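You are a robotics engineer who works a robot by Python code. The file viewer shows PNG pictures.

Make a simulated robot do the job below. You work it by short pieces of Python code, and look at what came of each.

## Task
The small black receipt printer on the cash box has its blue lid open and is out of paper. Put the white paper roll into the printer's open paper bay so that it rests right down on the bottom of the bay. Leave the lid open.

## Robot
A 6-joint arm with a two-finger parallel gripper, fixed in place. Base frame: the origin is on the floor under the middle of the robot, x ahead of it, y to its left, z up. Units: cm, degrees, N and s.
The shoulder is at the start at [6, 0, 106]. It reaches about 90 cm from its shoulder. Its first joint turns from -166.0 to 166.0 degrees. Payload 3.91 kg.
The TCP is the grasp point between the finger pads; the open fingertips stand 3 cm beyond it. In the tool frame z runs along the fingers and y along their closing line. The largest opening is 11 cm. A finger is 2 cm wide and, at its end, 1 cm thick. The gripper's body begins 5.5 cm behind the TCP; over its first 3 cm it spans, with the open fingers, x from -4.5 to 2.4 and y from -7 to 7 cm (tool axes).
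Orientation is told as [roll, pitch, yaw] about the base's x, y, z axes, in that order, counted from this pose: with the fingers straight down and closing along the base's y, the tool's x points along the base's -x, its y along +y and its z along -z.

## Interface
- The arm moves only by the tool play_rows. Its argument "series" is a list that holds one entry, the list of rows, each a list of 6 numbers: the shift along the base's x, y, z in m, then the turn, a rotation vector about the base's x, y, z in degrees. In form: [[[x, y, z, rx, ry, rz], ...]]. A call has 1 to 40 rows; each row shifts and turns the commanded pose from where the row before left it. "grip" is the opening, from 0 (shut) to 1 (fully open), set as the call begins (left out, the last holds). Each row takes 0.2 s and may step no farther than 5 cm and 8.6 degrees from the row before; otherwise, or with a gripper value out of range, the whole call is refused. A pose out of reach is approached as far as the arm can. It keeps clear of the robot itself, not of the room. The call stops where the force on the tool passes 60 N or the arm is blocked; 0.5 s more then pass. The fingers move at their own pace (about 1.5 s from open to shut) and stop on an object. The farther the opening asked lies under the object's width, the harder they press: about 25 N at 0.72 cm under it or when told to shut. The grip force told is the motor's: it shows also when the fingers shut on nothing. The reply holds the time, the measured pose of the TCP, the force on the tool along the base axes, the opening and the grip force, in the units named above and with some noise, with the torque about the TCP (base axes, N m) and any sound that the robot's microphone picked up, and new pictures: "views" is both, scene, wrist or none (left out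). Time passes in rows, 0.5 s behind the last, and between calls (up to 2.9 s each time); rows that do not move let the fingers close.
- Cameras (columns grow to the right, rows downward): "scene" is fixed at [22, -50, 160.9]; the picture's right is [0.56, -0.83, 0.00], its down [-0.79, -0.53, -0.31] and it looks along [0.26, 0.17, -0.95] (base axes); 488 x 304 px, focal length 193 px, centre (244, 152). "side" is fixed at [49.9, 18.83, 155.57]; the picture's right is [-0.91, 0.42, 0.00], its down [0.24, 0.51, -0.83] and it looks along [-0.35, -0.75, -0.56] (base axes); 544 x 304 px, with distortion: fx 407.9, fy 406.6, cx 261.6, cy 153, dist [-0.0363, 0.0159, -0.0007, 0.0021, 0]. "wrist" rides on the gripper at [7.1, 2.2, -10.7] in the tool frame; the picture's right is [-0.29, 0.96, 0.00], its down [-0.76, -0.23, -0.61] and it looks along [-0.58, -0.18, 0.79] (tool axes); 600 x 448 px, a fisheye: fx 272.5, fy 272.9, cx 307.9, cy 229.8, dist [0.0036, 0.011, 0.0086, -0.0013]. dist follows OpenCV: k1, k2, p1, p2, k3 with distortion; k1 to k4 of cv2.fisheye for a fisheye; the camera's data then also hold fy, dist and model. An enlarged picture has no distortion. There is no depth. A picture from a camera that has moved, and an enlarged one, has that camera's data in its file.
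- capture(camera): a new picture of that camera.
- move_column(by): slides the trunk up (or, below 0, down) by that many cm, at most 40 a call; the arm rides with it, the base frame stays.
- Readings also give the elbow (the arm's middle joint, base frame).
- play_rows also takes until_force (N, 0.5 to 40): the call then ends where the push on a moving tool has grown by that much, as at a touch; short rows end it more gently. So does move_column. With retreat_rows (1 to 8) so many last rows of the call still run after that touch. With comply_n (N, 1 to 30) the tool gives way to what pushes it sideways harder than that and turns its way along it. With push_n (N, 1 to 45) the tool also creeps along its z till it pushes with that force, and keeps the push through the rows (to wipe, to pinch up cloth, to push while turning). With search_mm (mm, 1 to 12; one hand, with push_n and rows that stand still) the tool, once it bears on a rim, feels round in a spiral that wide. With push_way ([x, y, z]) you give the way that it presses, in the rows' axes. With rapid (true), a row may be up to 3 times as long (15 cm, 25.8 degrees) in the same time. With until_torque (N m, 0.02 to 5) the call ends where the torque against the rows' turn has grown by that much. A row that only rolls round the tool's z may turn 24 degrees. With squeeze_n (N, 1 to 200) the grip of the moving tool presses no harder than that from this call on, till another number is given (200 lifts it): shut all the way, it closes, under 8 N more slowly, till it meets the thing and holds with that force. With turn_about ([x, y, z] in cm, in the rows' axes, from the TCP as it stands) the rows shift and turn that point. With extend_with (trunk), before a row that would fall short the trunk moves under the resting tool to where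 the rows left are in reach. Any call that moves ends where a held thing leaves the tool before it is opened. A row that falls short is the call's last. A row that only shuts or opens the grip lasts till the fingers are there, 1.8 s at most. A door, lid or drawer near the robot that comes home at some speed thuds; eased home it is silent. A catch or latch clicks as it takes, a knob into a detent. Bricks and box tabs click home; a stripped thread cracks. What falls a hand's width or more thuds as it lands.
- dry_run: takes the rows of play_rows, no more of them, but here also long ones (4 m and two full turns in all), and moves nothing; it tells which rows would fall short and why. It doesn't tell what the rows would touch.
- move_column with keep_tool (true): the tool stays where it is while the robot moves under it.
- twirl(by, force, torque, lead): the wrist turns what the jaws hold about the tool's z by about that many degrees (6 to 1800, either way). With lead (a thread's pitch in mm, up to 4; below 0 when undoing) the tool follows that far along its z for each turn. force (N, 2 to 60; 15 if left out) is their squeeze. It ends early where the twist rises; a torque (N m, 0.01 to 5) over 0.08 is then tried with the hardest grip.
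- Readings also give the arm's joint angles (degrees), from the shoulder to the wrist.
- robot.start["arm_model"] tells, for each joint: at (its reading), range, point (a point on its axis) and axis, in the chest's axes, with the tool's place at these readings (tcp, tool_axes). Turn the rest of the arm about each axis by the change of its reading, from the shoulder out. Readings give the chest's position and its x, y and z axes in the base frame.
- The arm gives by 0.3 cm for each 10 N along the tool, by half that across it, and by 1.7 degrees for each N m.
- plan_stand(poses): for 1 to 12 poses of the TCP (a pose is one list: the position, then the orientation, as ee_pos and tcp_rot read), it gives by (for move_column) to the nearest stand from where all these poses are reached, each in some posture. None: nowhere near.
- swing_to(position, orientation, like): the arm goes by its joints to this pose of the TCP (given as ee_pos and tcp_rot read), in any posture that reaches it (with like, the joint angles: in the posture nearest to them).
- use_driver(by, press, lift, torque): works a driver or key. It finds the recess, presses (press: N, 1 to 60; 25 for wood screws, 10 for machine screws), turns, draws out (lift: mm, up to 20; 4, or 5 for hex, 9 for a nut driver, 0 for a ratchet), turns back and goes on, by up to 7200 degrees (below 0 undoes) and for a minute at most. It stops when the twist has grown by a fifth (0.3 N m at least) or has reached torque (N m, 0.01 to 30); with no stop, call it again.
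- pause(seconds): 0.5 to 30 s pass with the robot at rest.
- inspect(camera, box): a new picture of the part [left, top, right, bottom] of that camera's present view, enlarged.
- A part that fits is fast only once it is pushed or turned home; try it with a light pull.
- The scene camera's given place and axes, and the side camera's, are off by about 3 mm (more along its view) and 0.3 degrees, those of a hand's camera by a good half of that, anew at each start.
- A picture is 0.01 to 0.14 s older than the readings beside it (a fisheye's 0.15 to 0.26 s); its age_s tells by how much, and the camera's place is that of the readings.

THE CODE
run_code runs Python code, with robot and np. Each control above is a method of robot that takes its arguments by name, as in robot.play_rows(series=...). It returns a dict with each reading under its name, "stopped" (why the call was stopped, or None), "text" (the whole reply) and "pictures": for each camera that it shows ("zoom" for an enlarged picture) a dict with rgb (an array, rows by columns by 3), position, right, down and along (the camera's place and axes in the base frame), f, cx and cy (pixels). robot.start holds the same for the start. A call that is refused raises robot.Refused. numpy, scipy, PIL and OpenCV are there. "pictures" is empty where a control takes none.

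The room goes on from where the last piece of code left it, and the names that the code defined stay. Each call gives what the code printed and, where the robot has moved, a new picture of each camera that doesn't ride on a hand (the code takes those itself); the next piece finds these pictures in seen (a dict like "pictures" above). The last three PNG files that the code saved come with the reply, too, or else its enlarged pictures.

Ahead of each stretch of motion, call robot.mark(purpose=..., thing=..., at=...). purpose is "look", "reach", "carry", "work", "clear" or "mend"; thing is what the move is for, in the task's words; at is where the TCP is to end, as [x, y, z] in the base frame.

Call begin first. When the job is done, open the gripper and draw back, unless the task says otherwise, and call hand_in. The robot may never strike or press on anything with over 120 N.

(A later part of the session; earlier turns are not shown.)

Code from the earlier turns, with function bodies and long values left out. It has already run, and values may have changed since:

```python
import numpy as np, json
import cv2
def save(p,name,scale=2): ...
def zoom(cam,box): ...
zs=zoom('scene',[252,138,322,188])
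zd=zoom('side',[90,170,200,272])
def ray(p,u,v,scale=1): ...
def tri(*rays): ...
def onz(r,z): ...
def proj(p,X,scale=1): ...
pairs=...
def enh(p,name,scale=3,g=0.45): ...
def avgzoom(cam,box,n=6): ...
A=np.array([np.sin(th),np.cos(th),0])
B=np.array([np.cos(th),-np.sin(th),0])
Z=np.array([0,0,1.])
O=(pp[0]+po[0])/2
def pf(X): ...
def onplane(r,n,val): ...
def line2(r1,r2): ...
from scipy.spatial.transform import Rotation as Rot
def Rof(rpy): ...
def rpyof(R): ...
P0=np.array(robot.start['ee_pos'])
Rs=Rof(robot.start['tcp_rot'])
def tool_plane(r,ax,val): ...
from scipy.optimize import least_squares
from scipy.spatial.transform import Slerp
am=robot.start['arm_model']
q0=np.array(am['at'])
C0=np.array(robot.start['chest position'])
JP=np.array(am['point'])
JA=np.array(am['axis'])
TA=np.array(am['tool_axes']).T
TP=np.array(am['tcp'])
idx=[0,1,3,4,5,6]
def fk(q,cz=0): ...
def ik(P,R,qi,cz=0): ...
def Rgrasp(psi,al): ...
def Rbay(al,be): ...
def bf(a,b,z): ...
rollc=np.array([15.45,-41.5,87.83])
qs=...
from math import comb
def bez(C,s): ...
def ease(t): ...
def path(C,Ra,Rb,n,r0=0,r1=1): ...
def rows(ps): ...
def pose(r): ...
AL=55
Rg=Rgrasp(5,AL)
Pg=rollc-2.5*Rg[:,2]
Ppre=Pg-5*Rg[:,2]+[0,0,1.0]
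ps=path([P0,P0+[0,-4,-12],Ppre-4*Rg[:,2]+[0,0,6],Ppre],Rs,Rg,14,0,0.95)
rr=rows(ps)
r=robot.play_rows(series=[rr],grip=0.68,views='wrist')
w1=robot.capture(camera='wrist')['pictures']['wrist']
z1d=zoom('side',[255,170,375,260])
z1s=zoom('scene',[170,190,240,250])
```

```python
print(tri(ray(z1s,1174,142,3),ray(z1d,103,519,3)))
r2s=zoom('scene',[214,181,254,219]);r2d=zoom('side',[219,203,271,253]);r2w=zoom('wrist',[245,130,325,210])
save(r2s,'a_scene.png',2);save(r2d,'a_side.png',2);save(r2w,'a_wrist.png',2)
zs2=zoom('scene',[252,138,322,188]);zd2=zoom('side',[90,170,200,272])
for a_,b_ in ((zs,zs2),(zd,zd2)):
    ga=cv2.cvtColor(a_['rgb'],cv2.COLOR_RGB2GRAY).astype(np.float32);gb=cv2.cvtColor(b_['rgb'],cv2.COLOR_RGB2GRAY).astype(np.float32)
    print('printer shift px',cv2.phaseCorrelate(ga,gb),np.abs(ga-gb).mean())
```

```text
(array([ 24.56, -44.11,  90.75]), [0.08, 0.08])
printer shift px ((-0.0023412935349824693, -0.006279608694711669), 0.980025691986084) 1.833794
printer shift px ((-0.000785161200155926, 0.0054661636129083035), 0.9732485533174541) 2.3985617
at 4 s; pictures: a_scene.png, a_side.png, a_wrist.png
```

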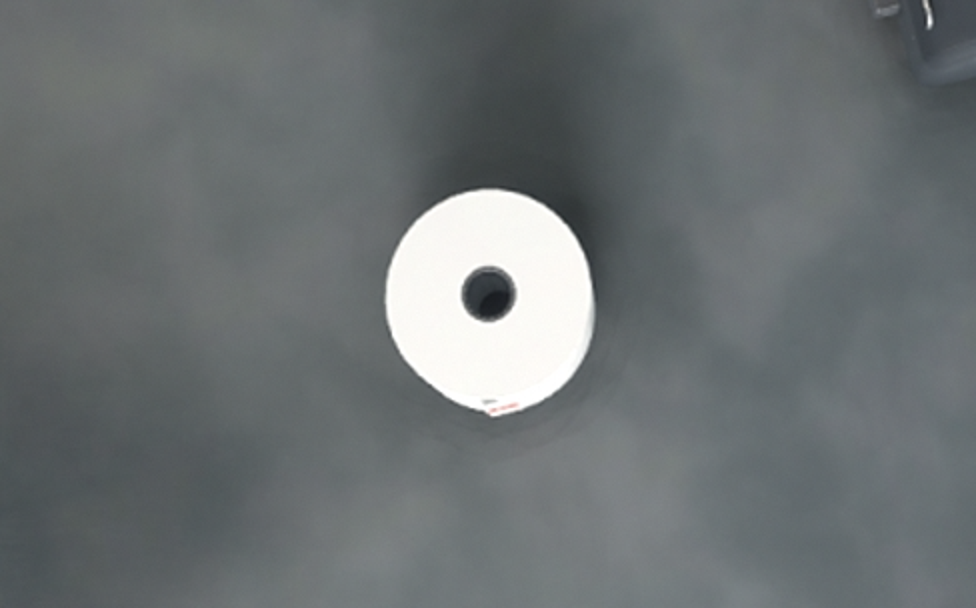

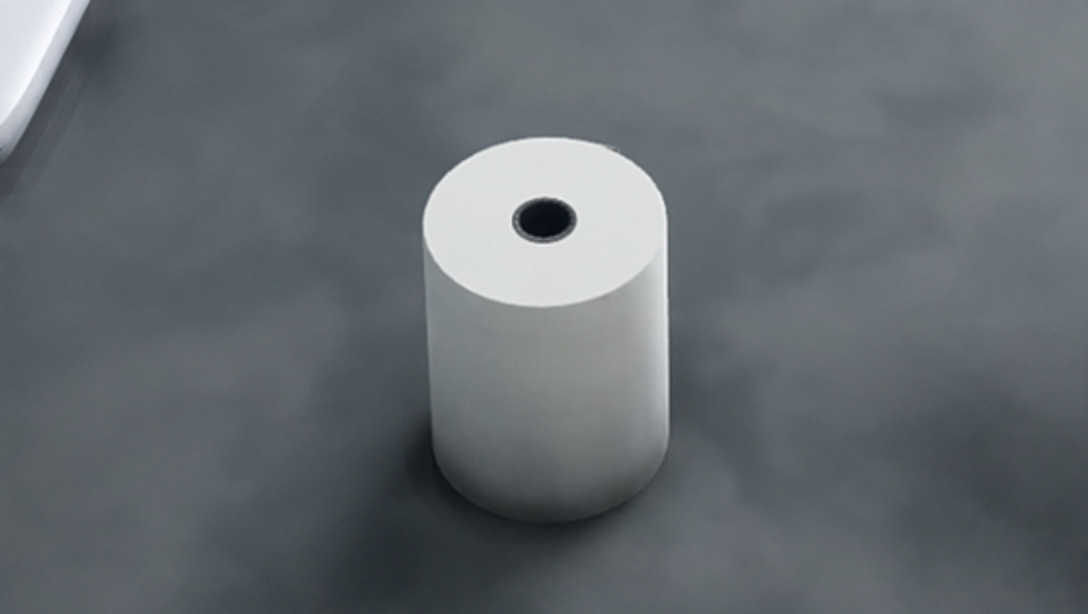

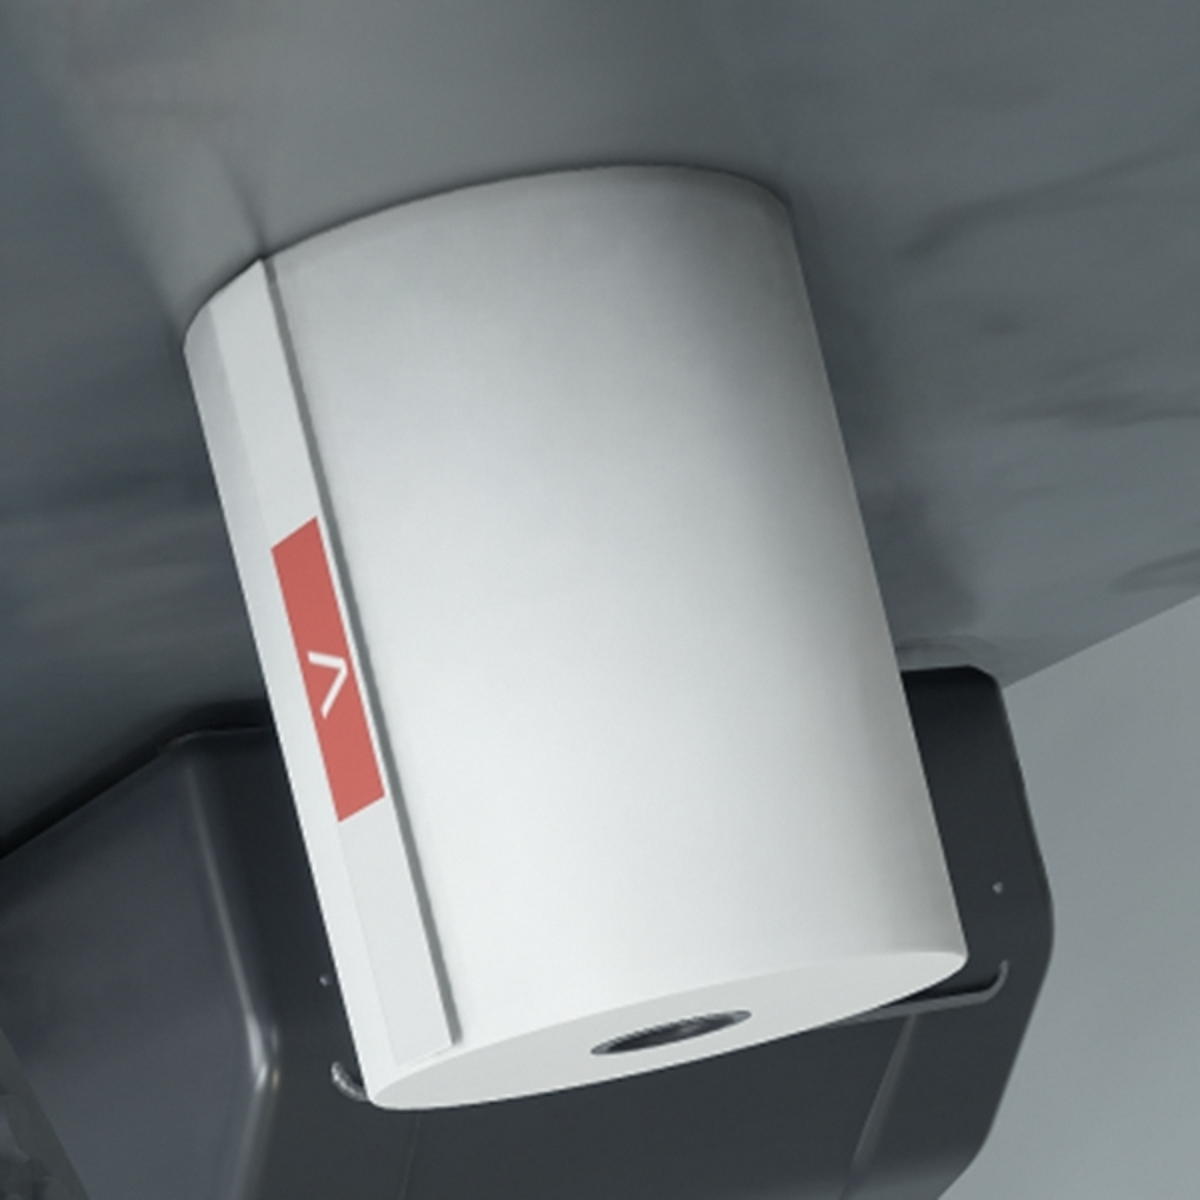

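```python
P1,R1=pose(r)
rs=ray(r2s,489,294,2);rd=ray(r2d,545,220,2);rw=ray(r2w,671,1032,2)
print('top',tri(rs,rd),tri(rs,rw),tri(rd,rw),tri(rs,rd,rw))
for nm,a_,b_,t in (('+y',(597,455),(745,478),(-1,3.75,3)),('-y',(895,630),(553,282),(-1,-3.75,3))):
    X,e=tri(ray(z1s,*a_,3),ray(z1d,*b_,3));print(nm,X,e,'tool',R1.T@(X-P1),'err',X-(P1+R1@np.array(t)))
# screw on the rail
for a_,b_ in (((289,766),(1040,163)),((377,823),(981,113))):
    X,e=tri(ray(z1s,*a_,3),ray(z1d,*b_,3));print('screw',R1.T@(X-P1),e)
# wrist: cylinder fit from outline
def cyl_pts(c,ax,rad,L,n=720):
    u=np.cross(ax,[1,0,0.1]);u/=np.linalg.norm(u);v=np.cross(ax,u);t=np.linspace(0,2*np.pi,n)
    ring=rad*(np.outer(np.cos(t),u)+np.outer(np.sin(t),v))
    return c+ax*L/2+ring,c-ax*L/2+ring
def hull_d(p,c,ax,pts,sc,rad=2.26,L=5.7):
    a_,b_=cyl_pts(c,ax,rad,L);uv=proj(p,np.r_[a_,b_],sc).astype(np.float32);h=cv2.convexHull(uv)
    return np.array([cv2.pointPolygonTest(h,(float(x),float(y)),True) for x,y in pts])
wp=[(186,350),(275,730),(365,1085),(430,1109),(600,1080),(800,1030),(966,955),(900,665),(795,220),(750,180),(620,166),(450,188),(330,228)]
s=least_squares(lambda x:hull_d(r2w,x,Z,wp,2),[24.5,-44.1,87.9],diff_step=1e-4);print('wrist only',s.x,s.fun)
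# wrist camera against printer features
for nm,q in (('line P',(1004,963)),('line O',(336,1068))):
    a_,b_=pairs[nm];X=tri(ray(zs,*a_,3),ray(zd,*b_,3))[0];print(nm,proj(r2w,X,2),q, r2w['f'])
```

```text
top (array([ 24.53, -44.12,  90.69]), [0.07, 0.07]) (array([ 24.42, -44.51,  90.36]), [0.44, 0.44]) (array([ 24.37, -44.84,  90.21]), [0.16, 0.16]) (array([ 24.44, -44.51,  90.34]), [0.44, 0.03, 0.45])
+y [ 11.96 -37.56  92.56] [0.11, 0.11] tool [-1.22  4.31  2.87] err [-0.03  0.56  0.26]
-y [ 12.71 -45.11  92.61] [0.08, 0.08] tool [-1.32 -3.27  2.9 ] err [0.06 0.48 0.32]
screw [-2.84  5.11 -6.47] [0.11, 0.11]
screw [-2.81  3.07 -6.47] [0.11, 0.11]
wrist only [ 24.21 -44.93  87.51] [-1.16 -6.15 -4.16  1.4   3.55  3.55  0.12 -4.68 -8.43  1.91  3.54  0.45
  1.93]
line P [[1064.88  973.25]] (1004, 963) 1889.7
line O [[ 424.95 1096.69]] (336, 1068) 1889.7
at 4 s; pictures: none, as the robot has not moved
```

```python
print(proj(w1,[P1+R1@np.array([1,-3.75,3]),P1+R1@np.array([1,3.75,3])],2),'seen (474,385),(741,313)')
rollc=np.array([24.48,-44.72,87.55])
Pg=rollc-2.45*Rg[:,2]
hd=np.array([np.cos(np.radians(5)),np.sin(np.radians(5)),0])
ps=path([P1,P1+[3,-2,-0.5],Pg-6*hd+[0,0,2.2],Pg],R1,Rg,10)
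rr=rows(ps)
robot.mark(purpose='reach',thing='white paper roll',at=[float(v) for v in Pg])
r=robot.play_rows(series=[rr],grip=0.68,views='wrist')
print(Pg);print(r['text'])
w2=robot.capture(camera='wrist')['pictures']['wrist'];save(w2,'a_wrist.png',2)
z2d=zoom('side',[215,185,315,255]);save(z2d,'a_side.png',3)
z2s=zoom('scene',[200,180,264,220]);save(z2s,'a_scene.png',3)
```

```text
[[490.04 380.65]
 [744.81 311.59]] seen (474,385),(741,313)
10 rows, max step 2.0678689825574077 0.03371569429857071
[ 22.48 -44.89  88.96]
time_s: 6.0
ee_pos: [22.51, -44.72, 88.87]
tcp_rot: [0.1, -55.5, 4.6]
ft_force: [0.3, -0.4, 0.0]
ft_torque: [-0.02, 0.0, 0.03]
gripper_width: 7.5
finger_force: 0.0
joint angles: [90.3, 55.2, 0.0, 87.8, 64.0, 65.9, -138.8]
elbow: [5.63, -28.27, 129.3]
joints allow a turn about the tool's z of: [310.0, -30.0]
trunk travel left (down, up): [-50.0, 9.0]
chest position: [0.06, -0.06, 105.89]
chest axes: [[1.0, 0.0, 0.0002], [0.0, 1.0, 0.0009], [-0.0002, -0.0009, 1.0]]
at 6 s; pictures: scene, side, a_wrist.png, a_side.png, a_scene.png
```

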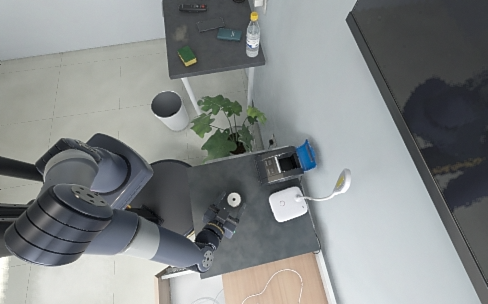

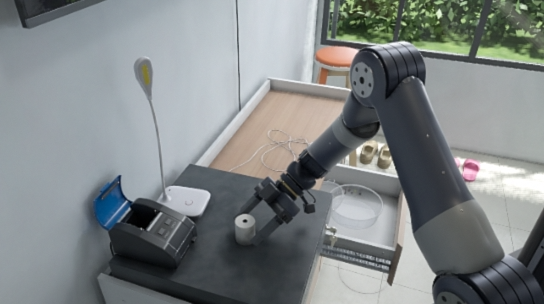

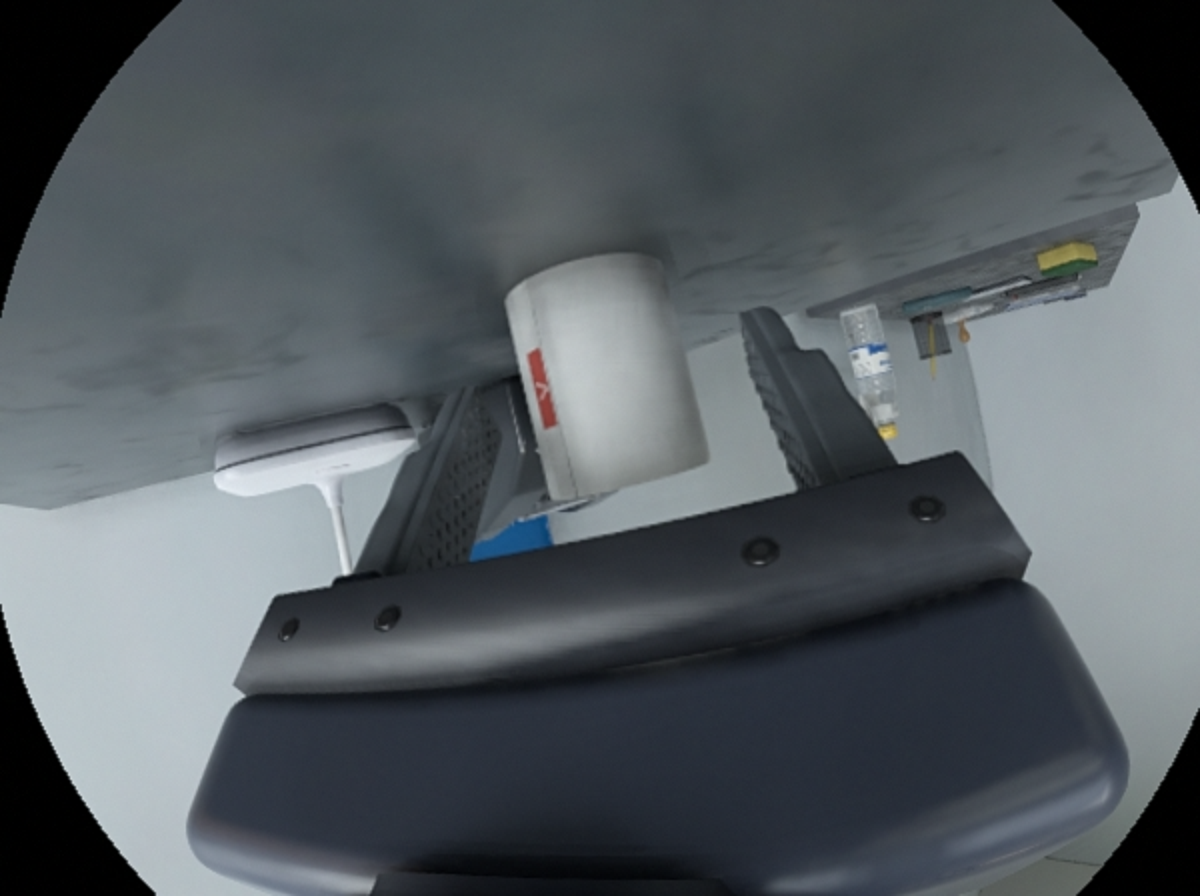

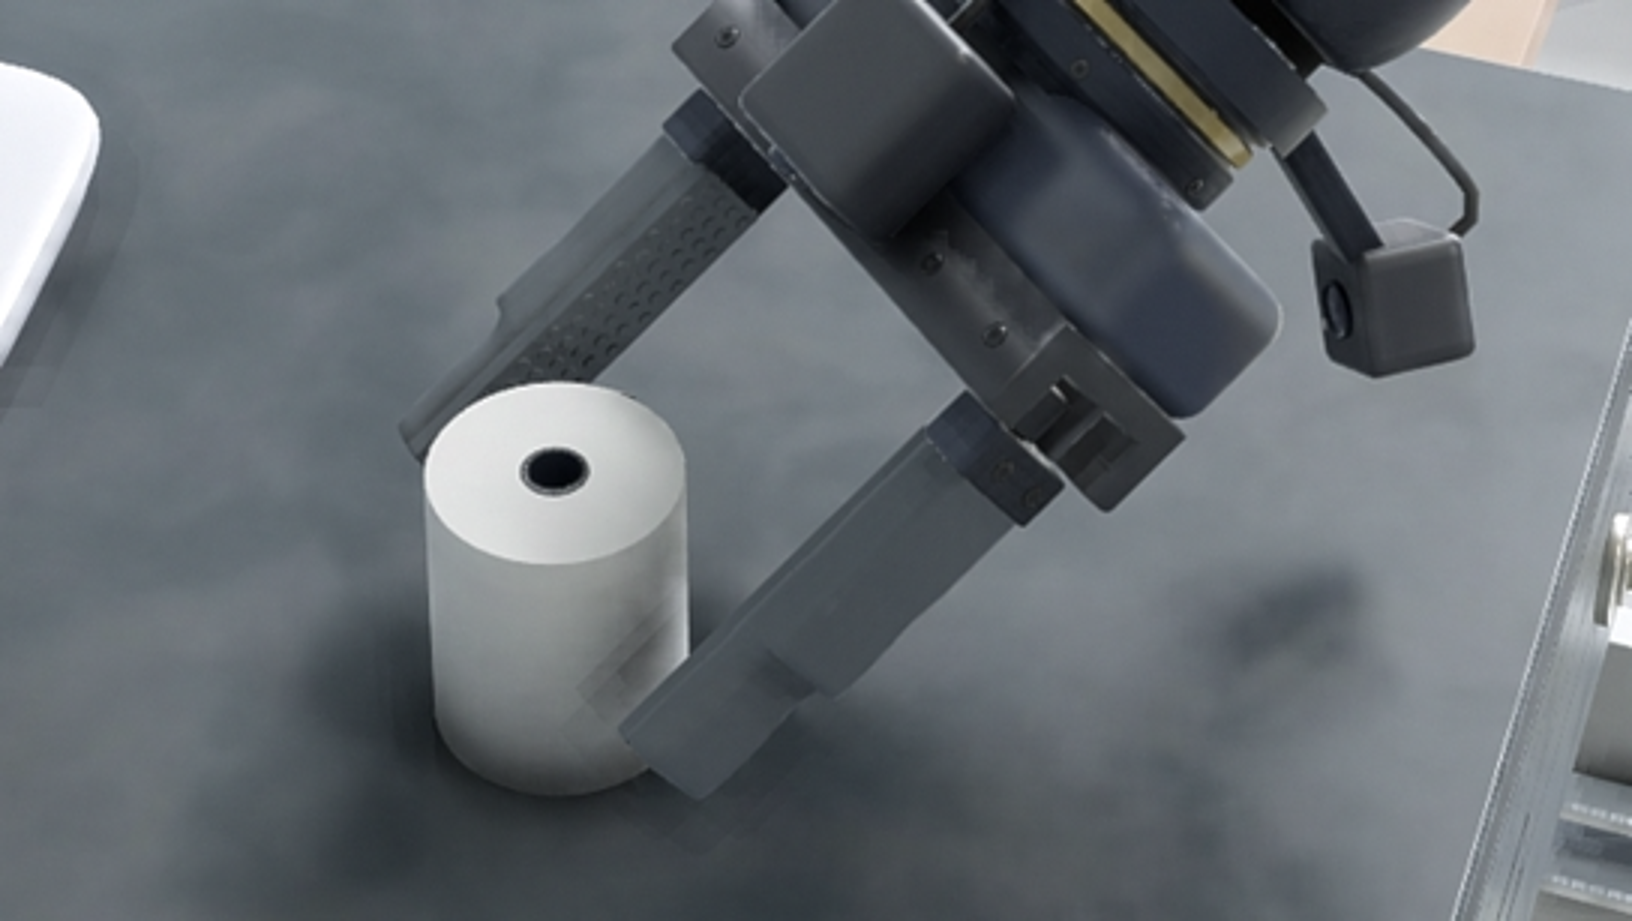

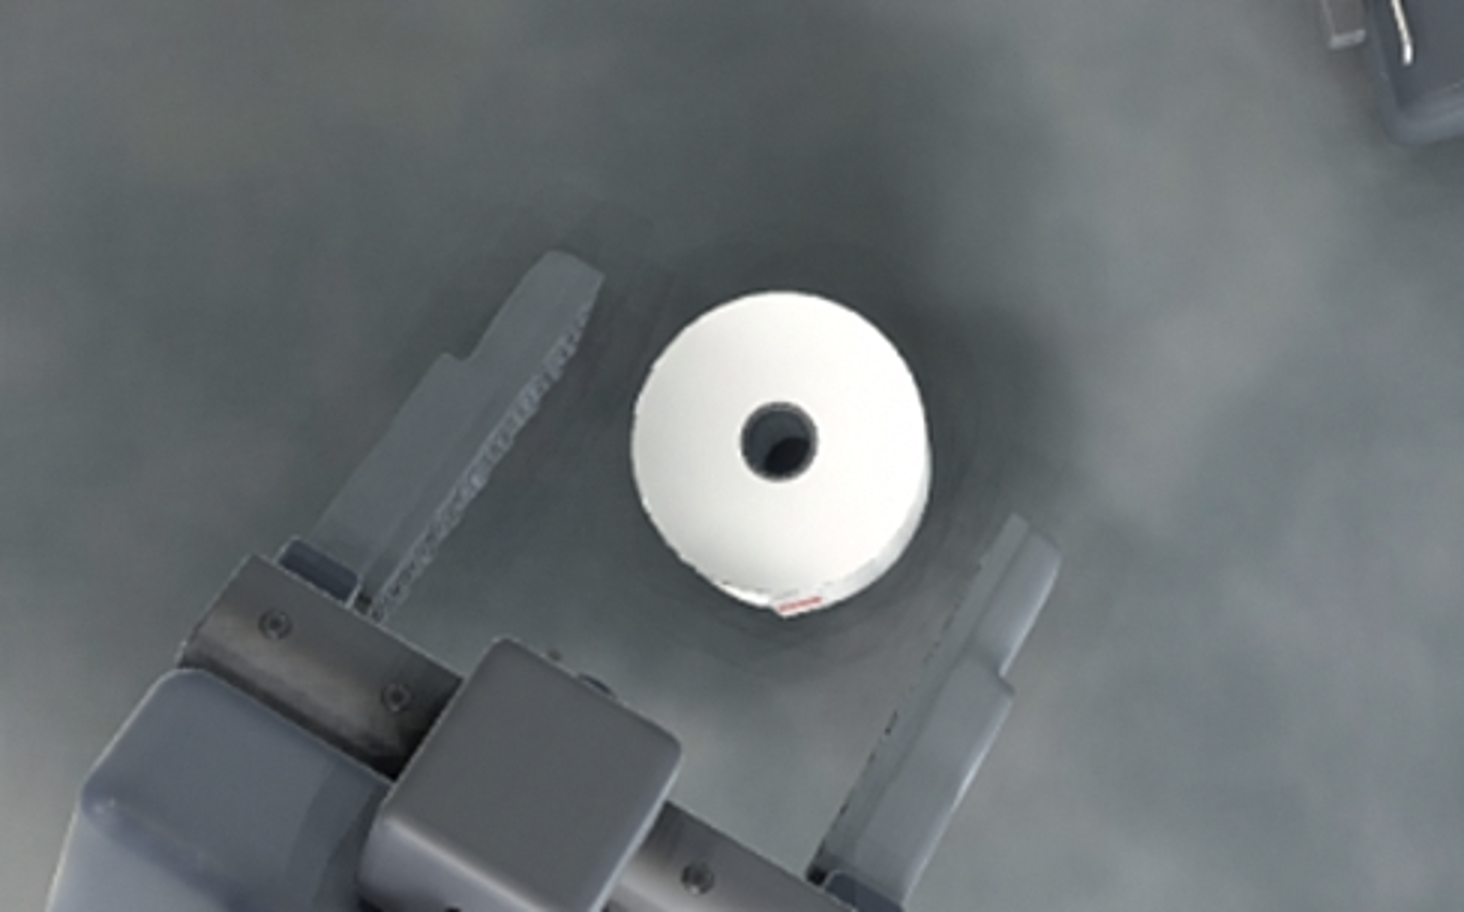

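```python
robot.mark(purpose='reach',thing='white paper roll',at=[float(v) for v in Pg])
r=robot.play_rows(series=[[[0,0,0,0,0,0]]],grip=0.0,squeeze_n=20,views='wrist')
print(r['text'])
P2,R2=pose(r)
z3d=zoom('side',[215,185,315,255]);z3s=zoom('scene',[200,180,264,220]);w3=zoom('wrist',[225,105,385,265])
save(z3d,'a_side.png',3);save(z3s,'a_scene.png',3);save(w3,'a_wrist.png',2)
```

```text
time_s: 7.3
ee_pos: [22.59, -44.81, 89.0]
tcp_rot: [0.1, -55.4, 4.6]
ft_force: [-0.8, 0.3, 1.5]
mean force: [-0.27, 0.0, 0.48]
ft_torque: [-0.01, -0.01, 0.02]
gripper_width: 4.49
finger_force: 19.0
joint angles: [90.3, 55.0, 0.0, 87.8, 63.9, 65.7, -138.6]
elbow: [5.86, -28.36, 129.54]
joints allow a turn about the tool's z of: [310.0, -30.0]
trunk travel left (down, up): [-50.0, 9.0]
chest position: [0.05, -0.05, 105.9]
chest axes: [[1.0, 0.0, 0.0003], [0.0, 1.0, 0.0007], [-0.0003, -0.0007, 1.0]]
at 7 s; pictures: scene, side, a_side.png, a_scene.png, a_wrist.png
```

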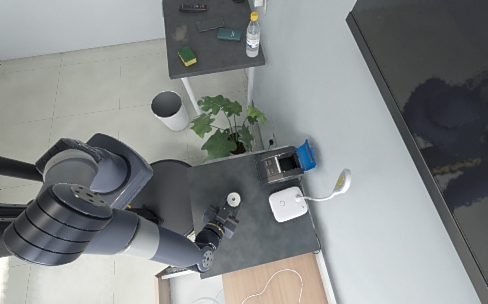

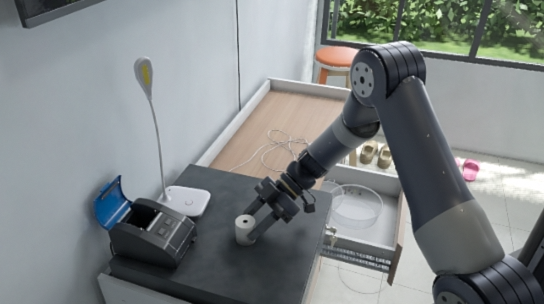

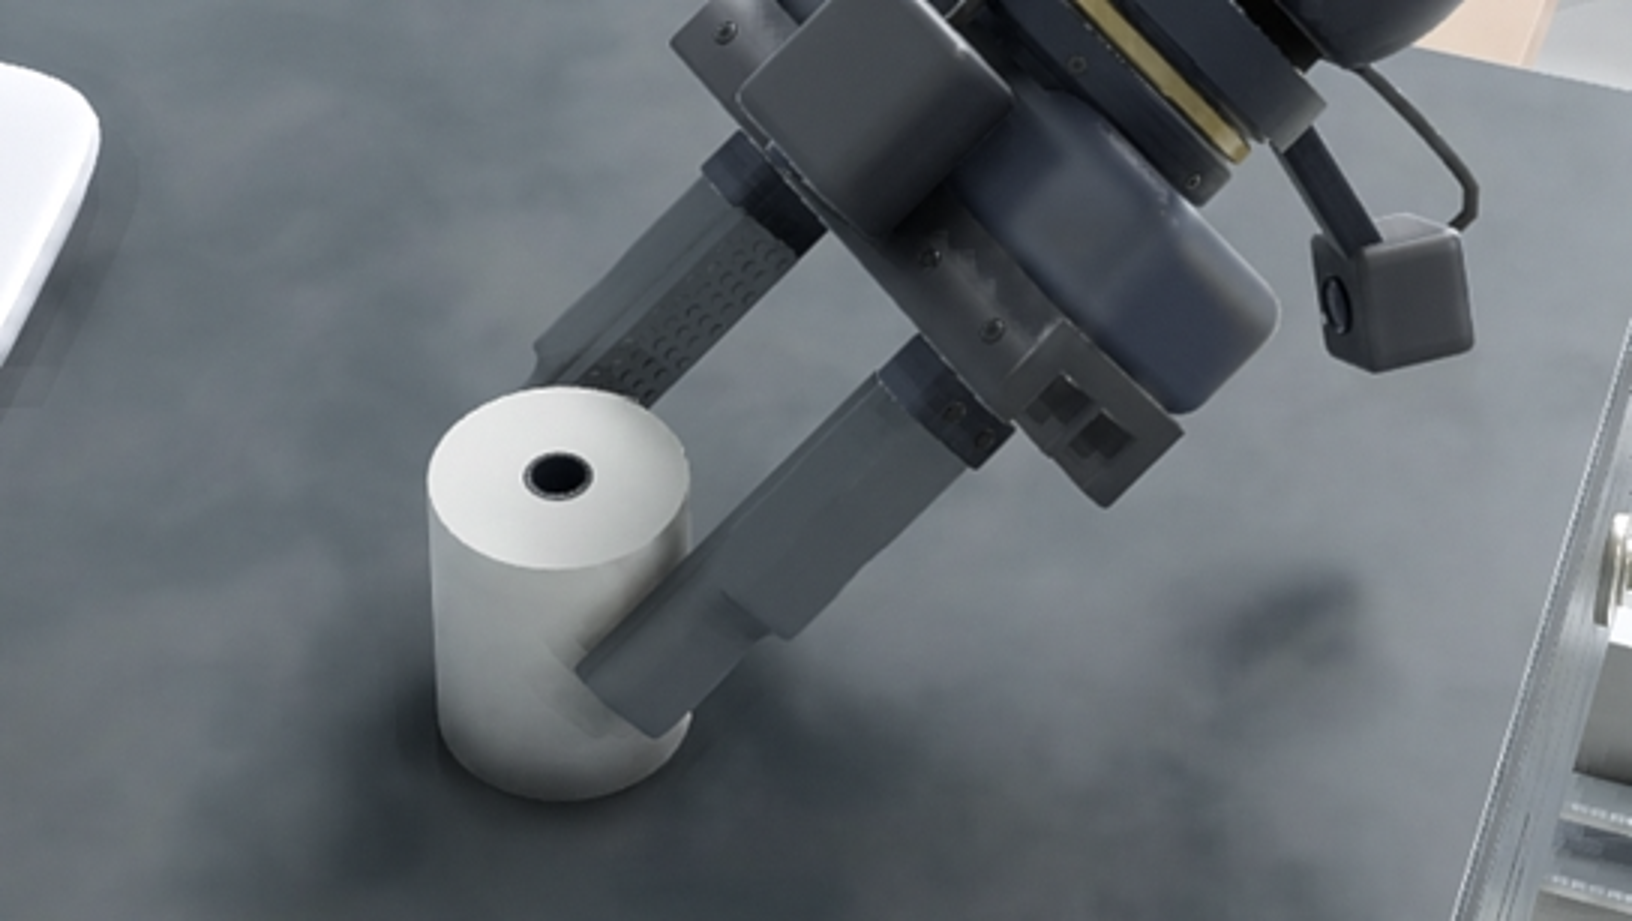

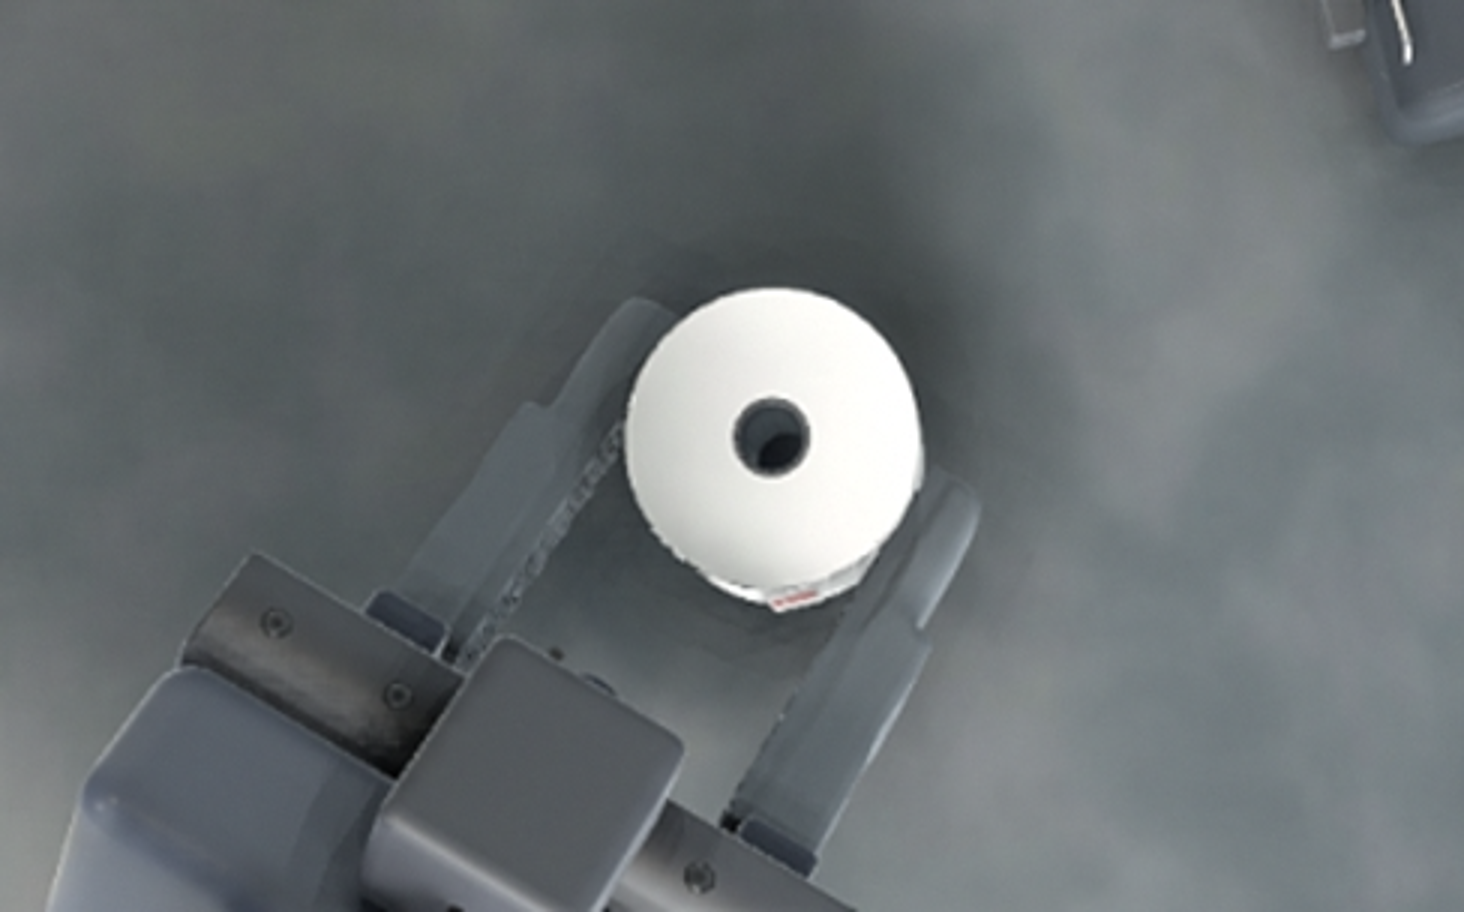

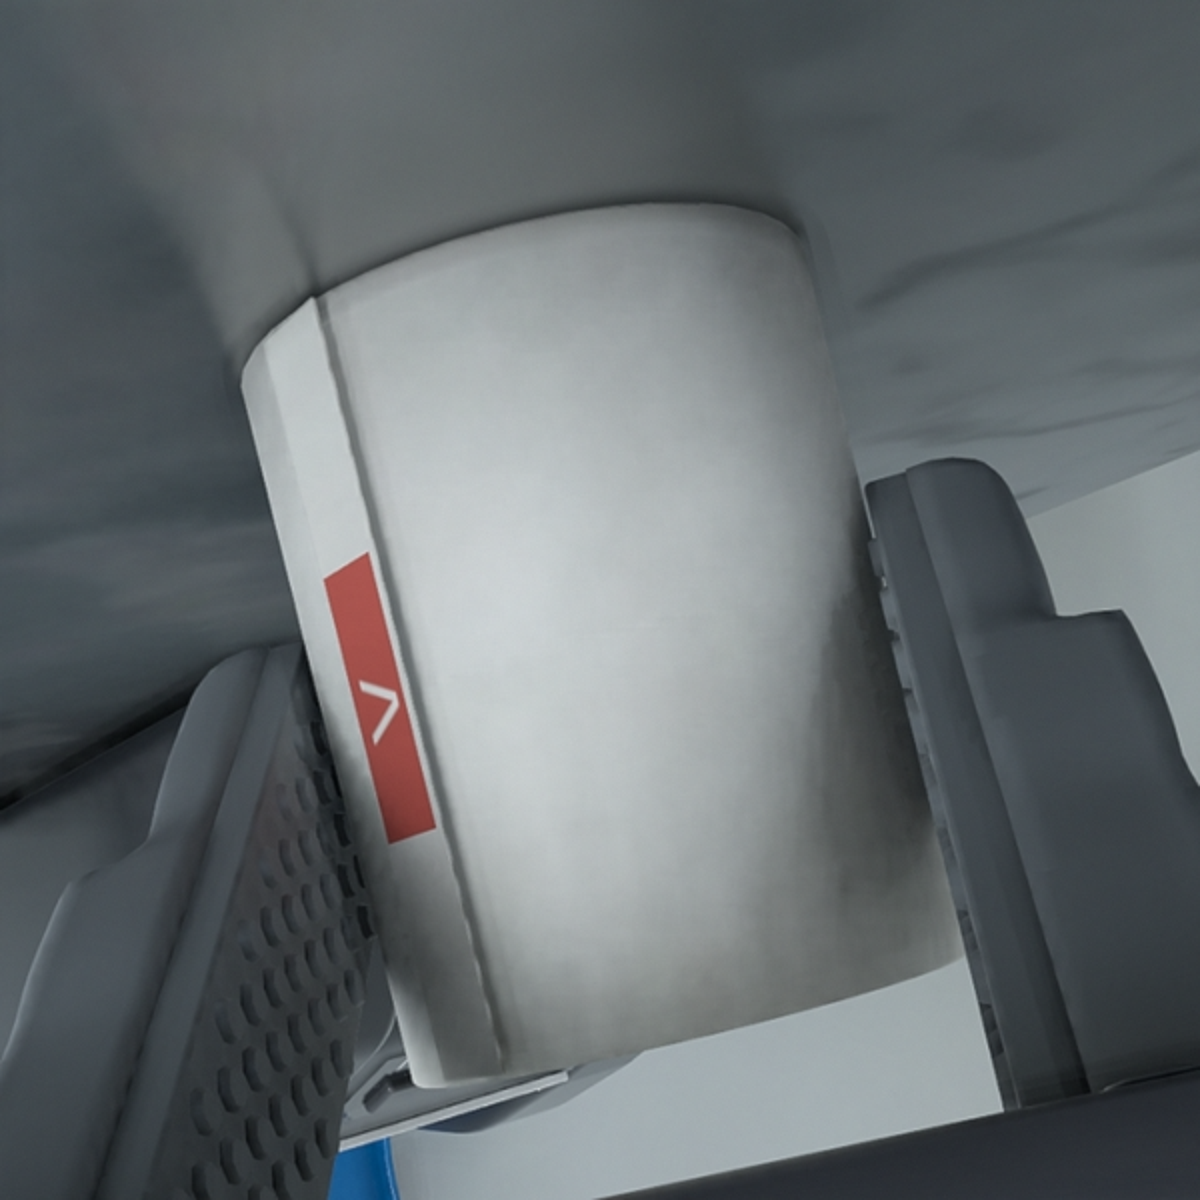

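```python
t3=tri(ray(z3s,772,437,3),ray(z3d,559,476,3));print(t3)
for a_,b_ in (((275,622),(991,329)),((398,694),(930,258))):
    X,e=tri(ray(z3s,*a_,3),ray(z3d,*b_,3));print('screw',R2.T@(X-P2),e)
OFF=np.array([0.0,0.5,0.28])   # fixed cameras minus robot frame
ct=R2.T@(t3[0]-OFF-2.85*Z-P2);axt=R2.T@Z
print('roll in tool',ct,axt)
ct[1]=0
al=np.degrees(np.arccos(-axt[2]));print(al)
Rb=Rbay(al,10)
print('axis at bay',(Rb@axt)@A,(Rb@axt)@B,(Rb@axt)@Z)
c0=P2+R2@ct;c1=bf(0,2.5,96.8)-OFF
pc=path([c0,c0+[0,0,10],bf(0,-5,103),c1+[0,0,3],c1],R2,Rb,22,0.1,0.92)
ps=[(c-R@ct,R) for c,R in pc]
rr=rows(ps)
lamp=np.array([bf(-12.8,3.5,89),bf(-14,4.2,100),bf(-14.5,4.3,108),bf(-14.5,4.3,114.6),bf(-13.4,3.4,119),bf(-11,2.3,126)])
q=np.array(r['joint angles'])
for (P,R),(c,_) in list(zip(ps,pc))[::2]:
    q,e=ik(P,R,q);pts=fk(q)[2]
    cam=P+R@np.array([8,2.5,-11.5])
    print(pf(c),q.round(),'lamp-wrist',np.linalg.norm(lamp-pts[5],axis=1).min().round(1),'lamp-cam',np.linalg.norm(lamp-cam,axis=1).min().round(1),'camz',cam[2].round(1))
print(robot.dry_run(series=[rr])['text'])
```

```text
(array([ 24.53, -43.99,  90.71]), [0.07, 0.07])
screw [-2.8   5.24 -6.65] [0.09, 0.09]
screw [-2.78  3.19 -6.65] [0.06, 0.06]
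roll in tool [0.06 0.16 2.43] [-0.82  0.   -0.57]
55.40006020106304
axis at bay 0.9999995088861874 -0.0009760759890545383 -0.00017176450965396395
22 rows, max step 2.6885152636446112 7.465219831743918
[ -8.65 -19.39  87.58] [  90.   55.    0.   87.   64.   66. -138.] lamp-wrist 37.3 lamp-cam 36.0 camz 88.9
[ -8.58 -19.27  89.05] [  90.   53.    0.   88.   63.   67. -137.] lamp-wrist 37.2 lamp-cam 35.9 camz 90.4
[ -8.15 -18.53  91.46] [  88.   49.    0.   88.   60.   65. -133.] lamp-wrist 35.8 lamp-cam 35.2 camz 93.7
[ -7.13 -16.63  94.3 ] [  83.   43.    0.   86.   53.   61. -126.] lamp-wrist 32.4 lamp-cam 32.9 camz 98.4
[ -5.51 -13.4   96.95] [  76.   39.    0.   82.   41.   57. -114.] lamp-wrist 26.6 lamp-cam 28.9 camz 103.6
[-3.67 -9.23 98.85] [  66.   39.    0.   74.   24.   55. -100.] lamp-wrist 20.4 lamp-cam 23.5 camz 108.3
[-2.07 -4.94 99.69] [ 58.  43.   0.  64.   5.  58. -87.] lamp-wrist 16.5 lamp-cam 18.9 camz 111.7
[-1.02 -1.35 99.53] [ 51.  49.   0.  54. -11.  64. -80.] lamp-wrist 17.4 lamp-cam 15.6 camz 113.4
[-0.53  1.07 98.74] [ 46.  55.   0.  46. -23.  69. -78.] lamp-wrist 20.7 lamp-cam 15.0 camz 113.6
[-0.38  2.33 97.77] [ 43.  59.   0.  42. -32.  71. -77.] lamp-wrist 23.9 lamp-cam 15.9 camz 113.0
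[-0.37  2.77 96.98] [ 42.  62.   0.  41. -36.  72. -76.] lamp-wrist 25.9 lamp-cam 16.9 camz 112.3
[-0.37  2.84 96.52] [ 42.  62.   0.  41. -37.  72. -76.] lamp-wrist 26.2 lamp-cam 17.1 camz 111.8
every row is in reach
at 7 s; pictures: scene, side
```

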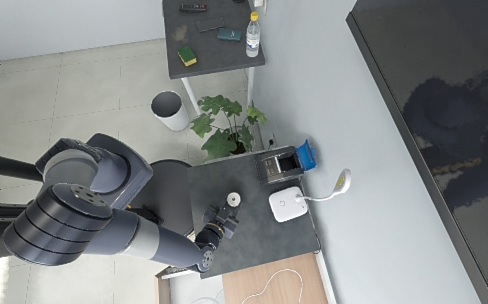

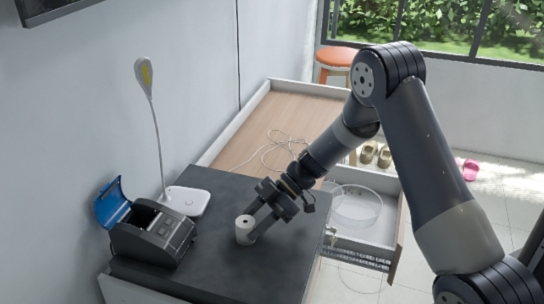

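```python
Pfin=bf(0,3.0,92.5)-OFF-Rb@ct
robot.mark(purpose='carry',thing='white paper roll',at=[float(v) for v in Pfin])
r=robot.play_rows(series=[rr],views='wrist')
print(ps[-1][0],rpyof(Rb));print(r['text'])
P4,R4=pose(r)
z4d=zoom('side',[90,170,200,272]);z4s=zoom('scene',[260,136,324,186]);w4=zoom('wrist',[225,105,385,265])
save(z4d,'a_side.png',3);save(z4s,'a_scene.png',3);enh(w4,'a_wrist.png',2,0.6)
```

```text
[ 47.19 -52.44  98.45] [-12.09  34.    40.27]
time_s: 12.4
ee_pos: [47.17, -52.28, 98.41]
tcp_rot: [-11.8, 34.2, 40.6]
ft_force: [0.9, -0.2, -1.4]
ft_torque: [0.0, -0.02, 0.0]
gripper_width: 4.48
finger_force: 18.9
joint angles: [41.7, 62.0, 0.0, 41.2, -36.9, 71.8, -75.7]
elbow: [28.92, -20.24, 125.87]
joints allow a turn about the tool's z of: [240.0, -90.0]
trunk travel left (down, up): [-50.0, 9.0]
chest position: [0.12, 0.03, 105.97]
chest axes: [[1.0, 0.0, -0.0009], [0.0, 1.0, 0.0007], [0.0009, -0.0007, 1.0]]
at 12 s; pictures: scene, side, a_side.png, a_scene.png, a_wrist.png
```

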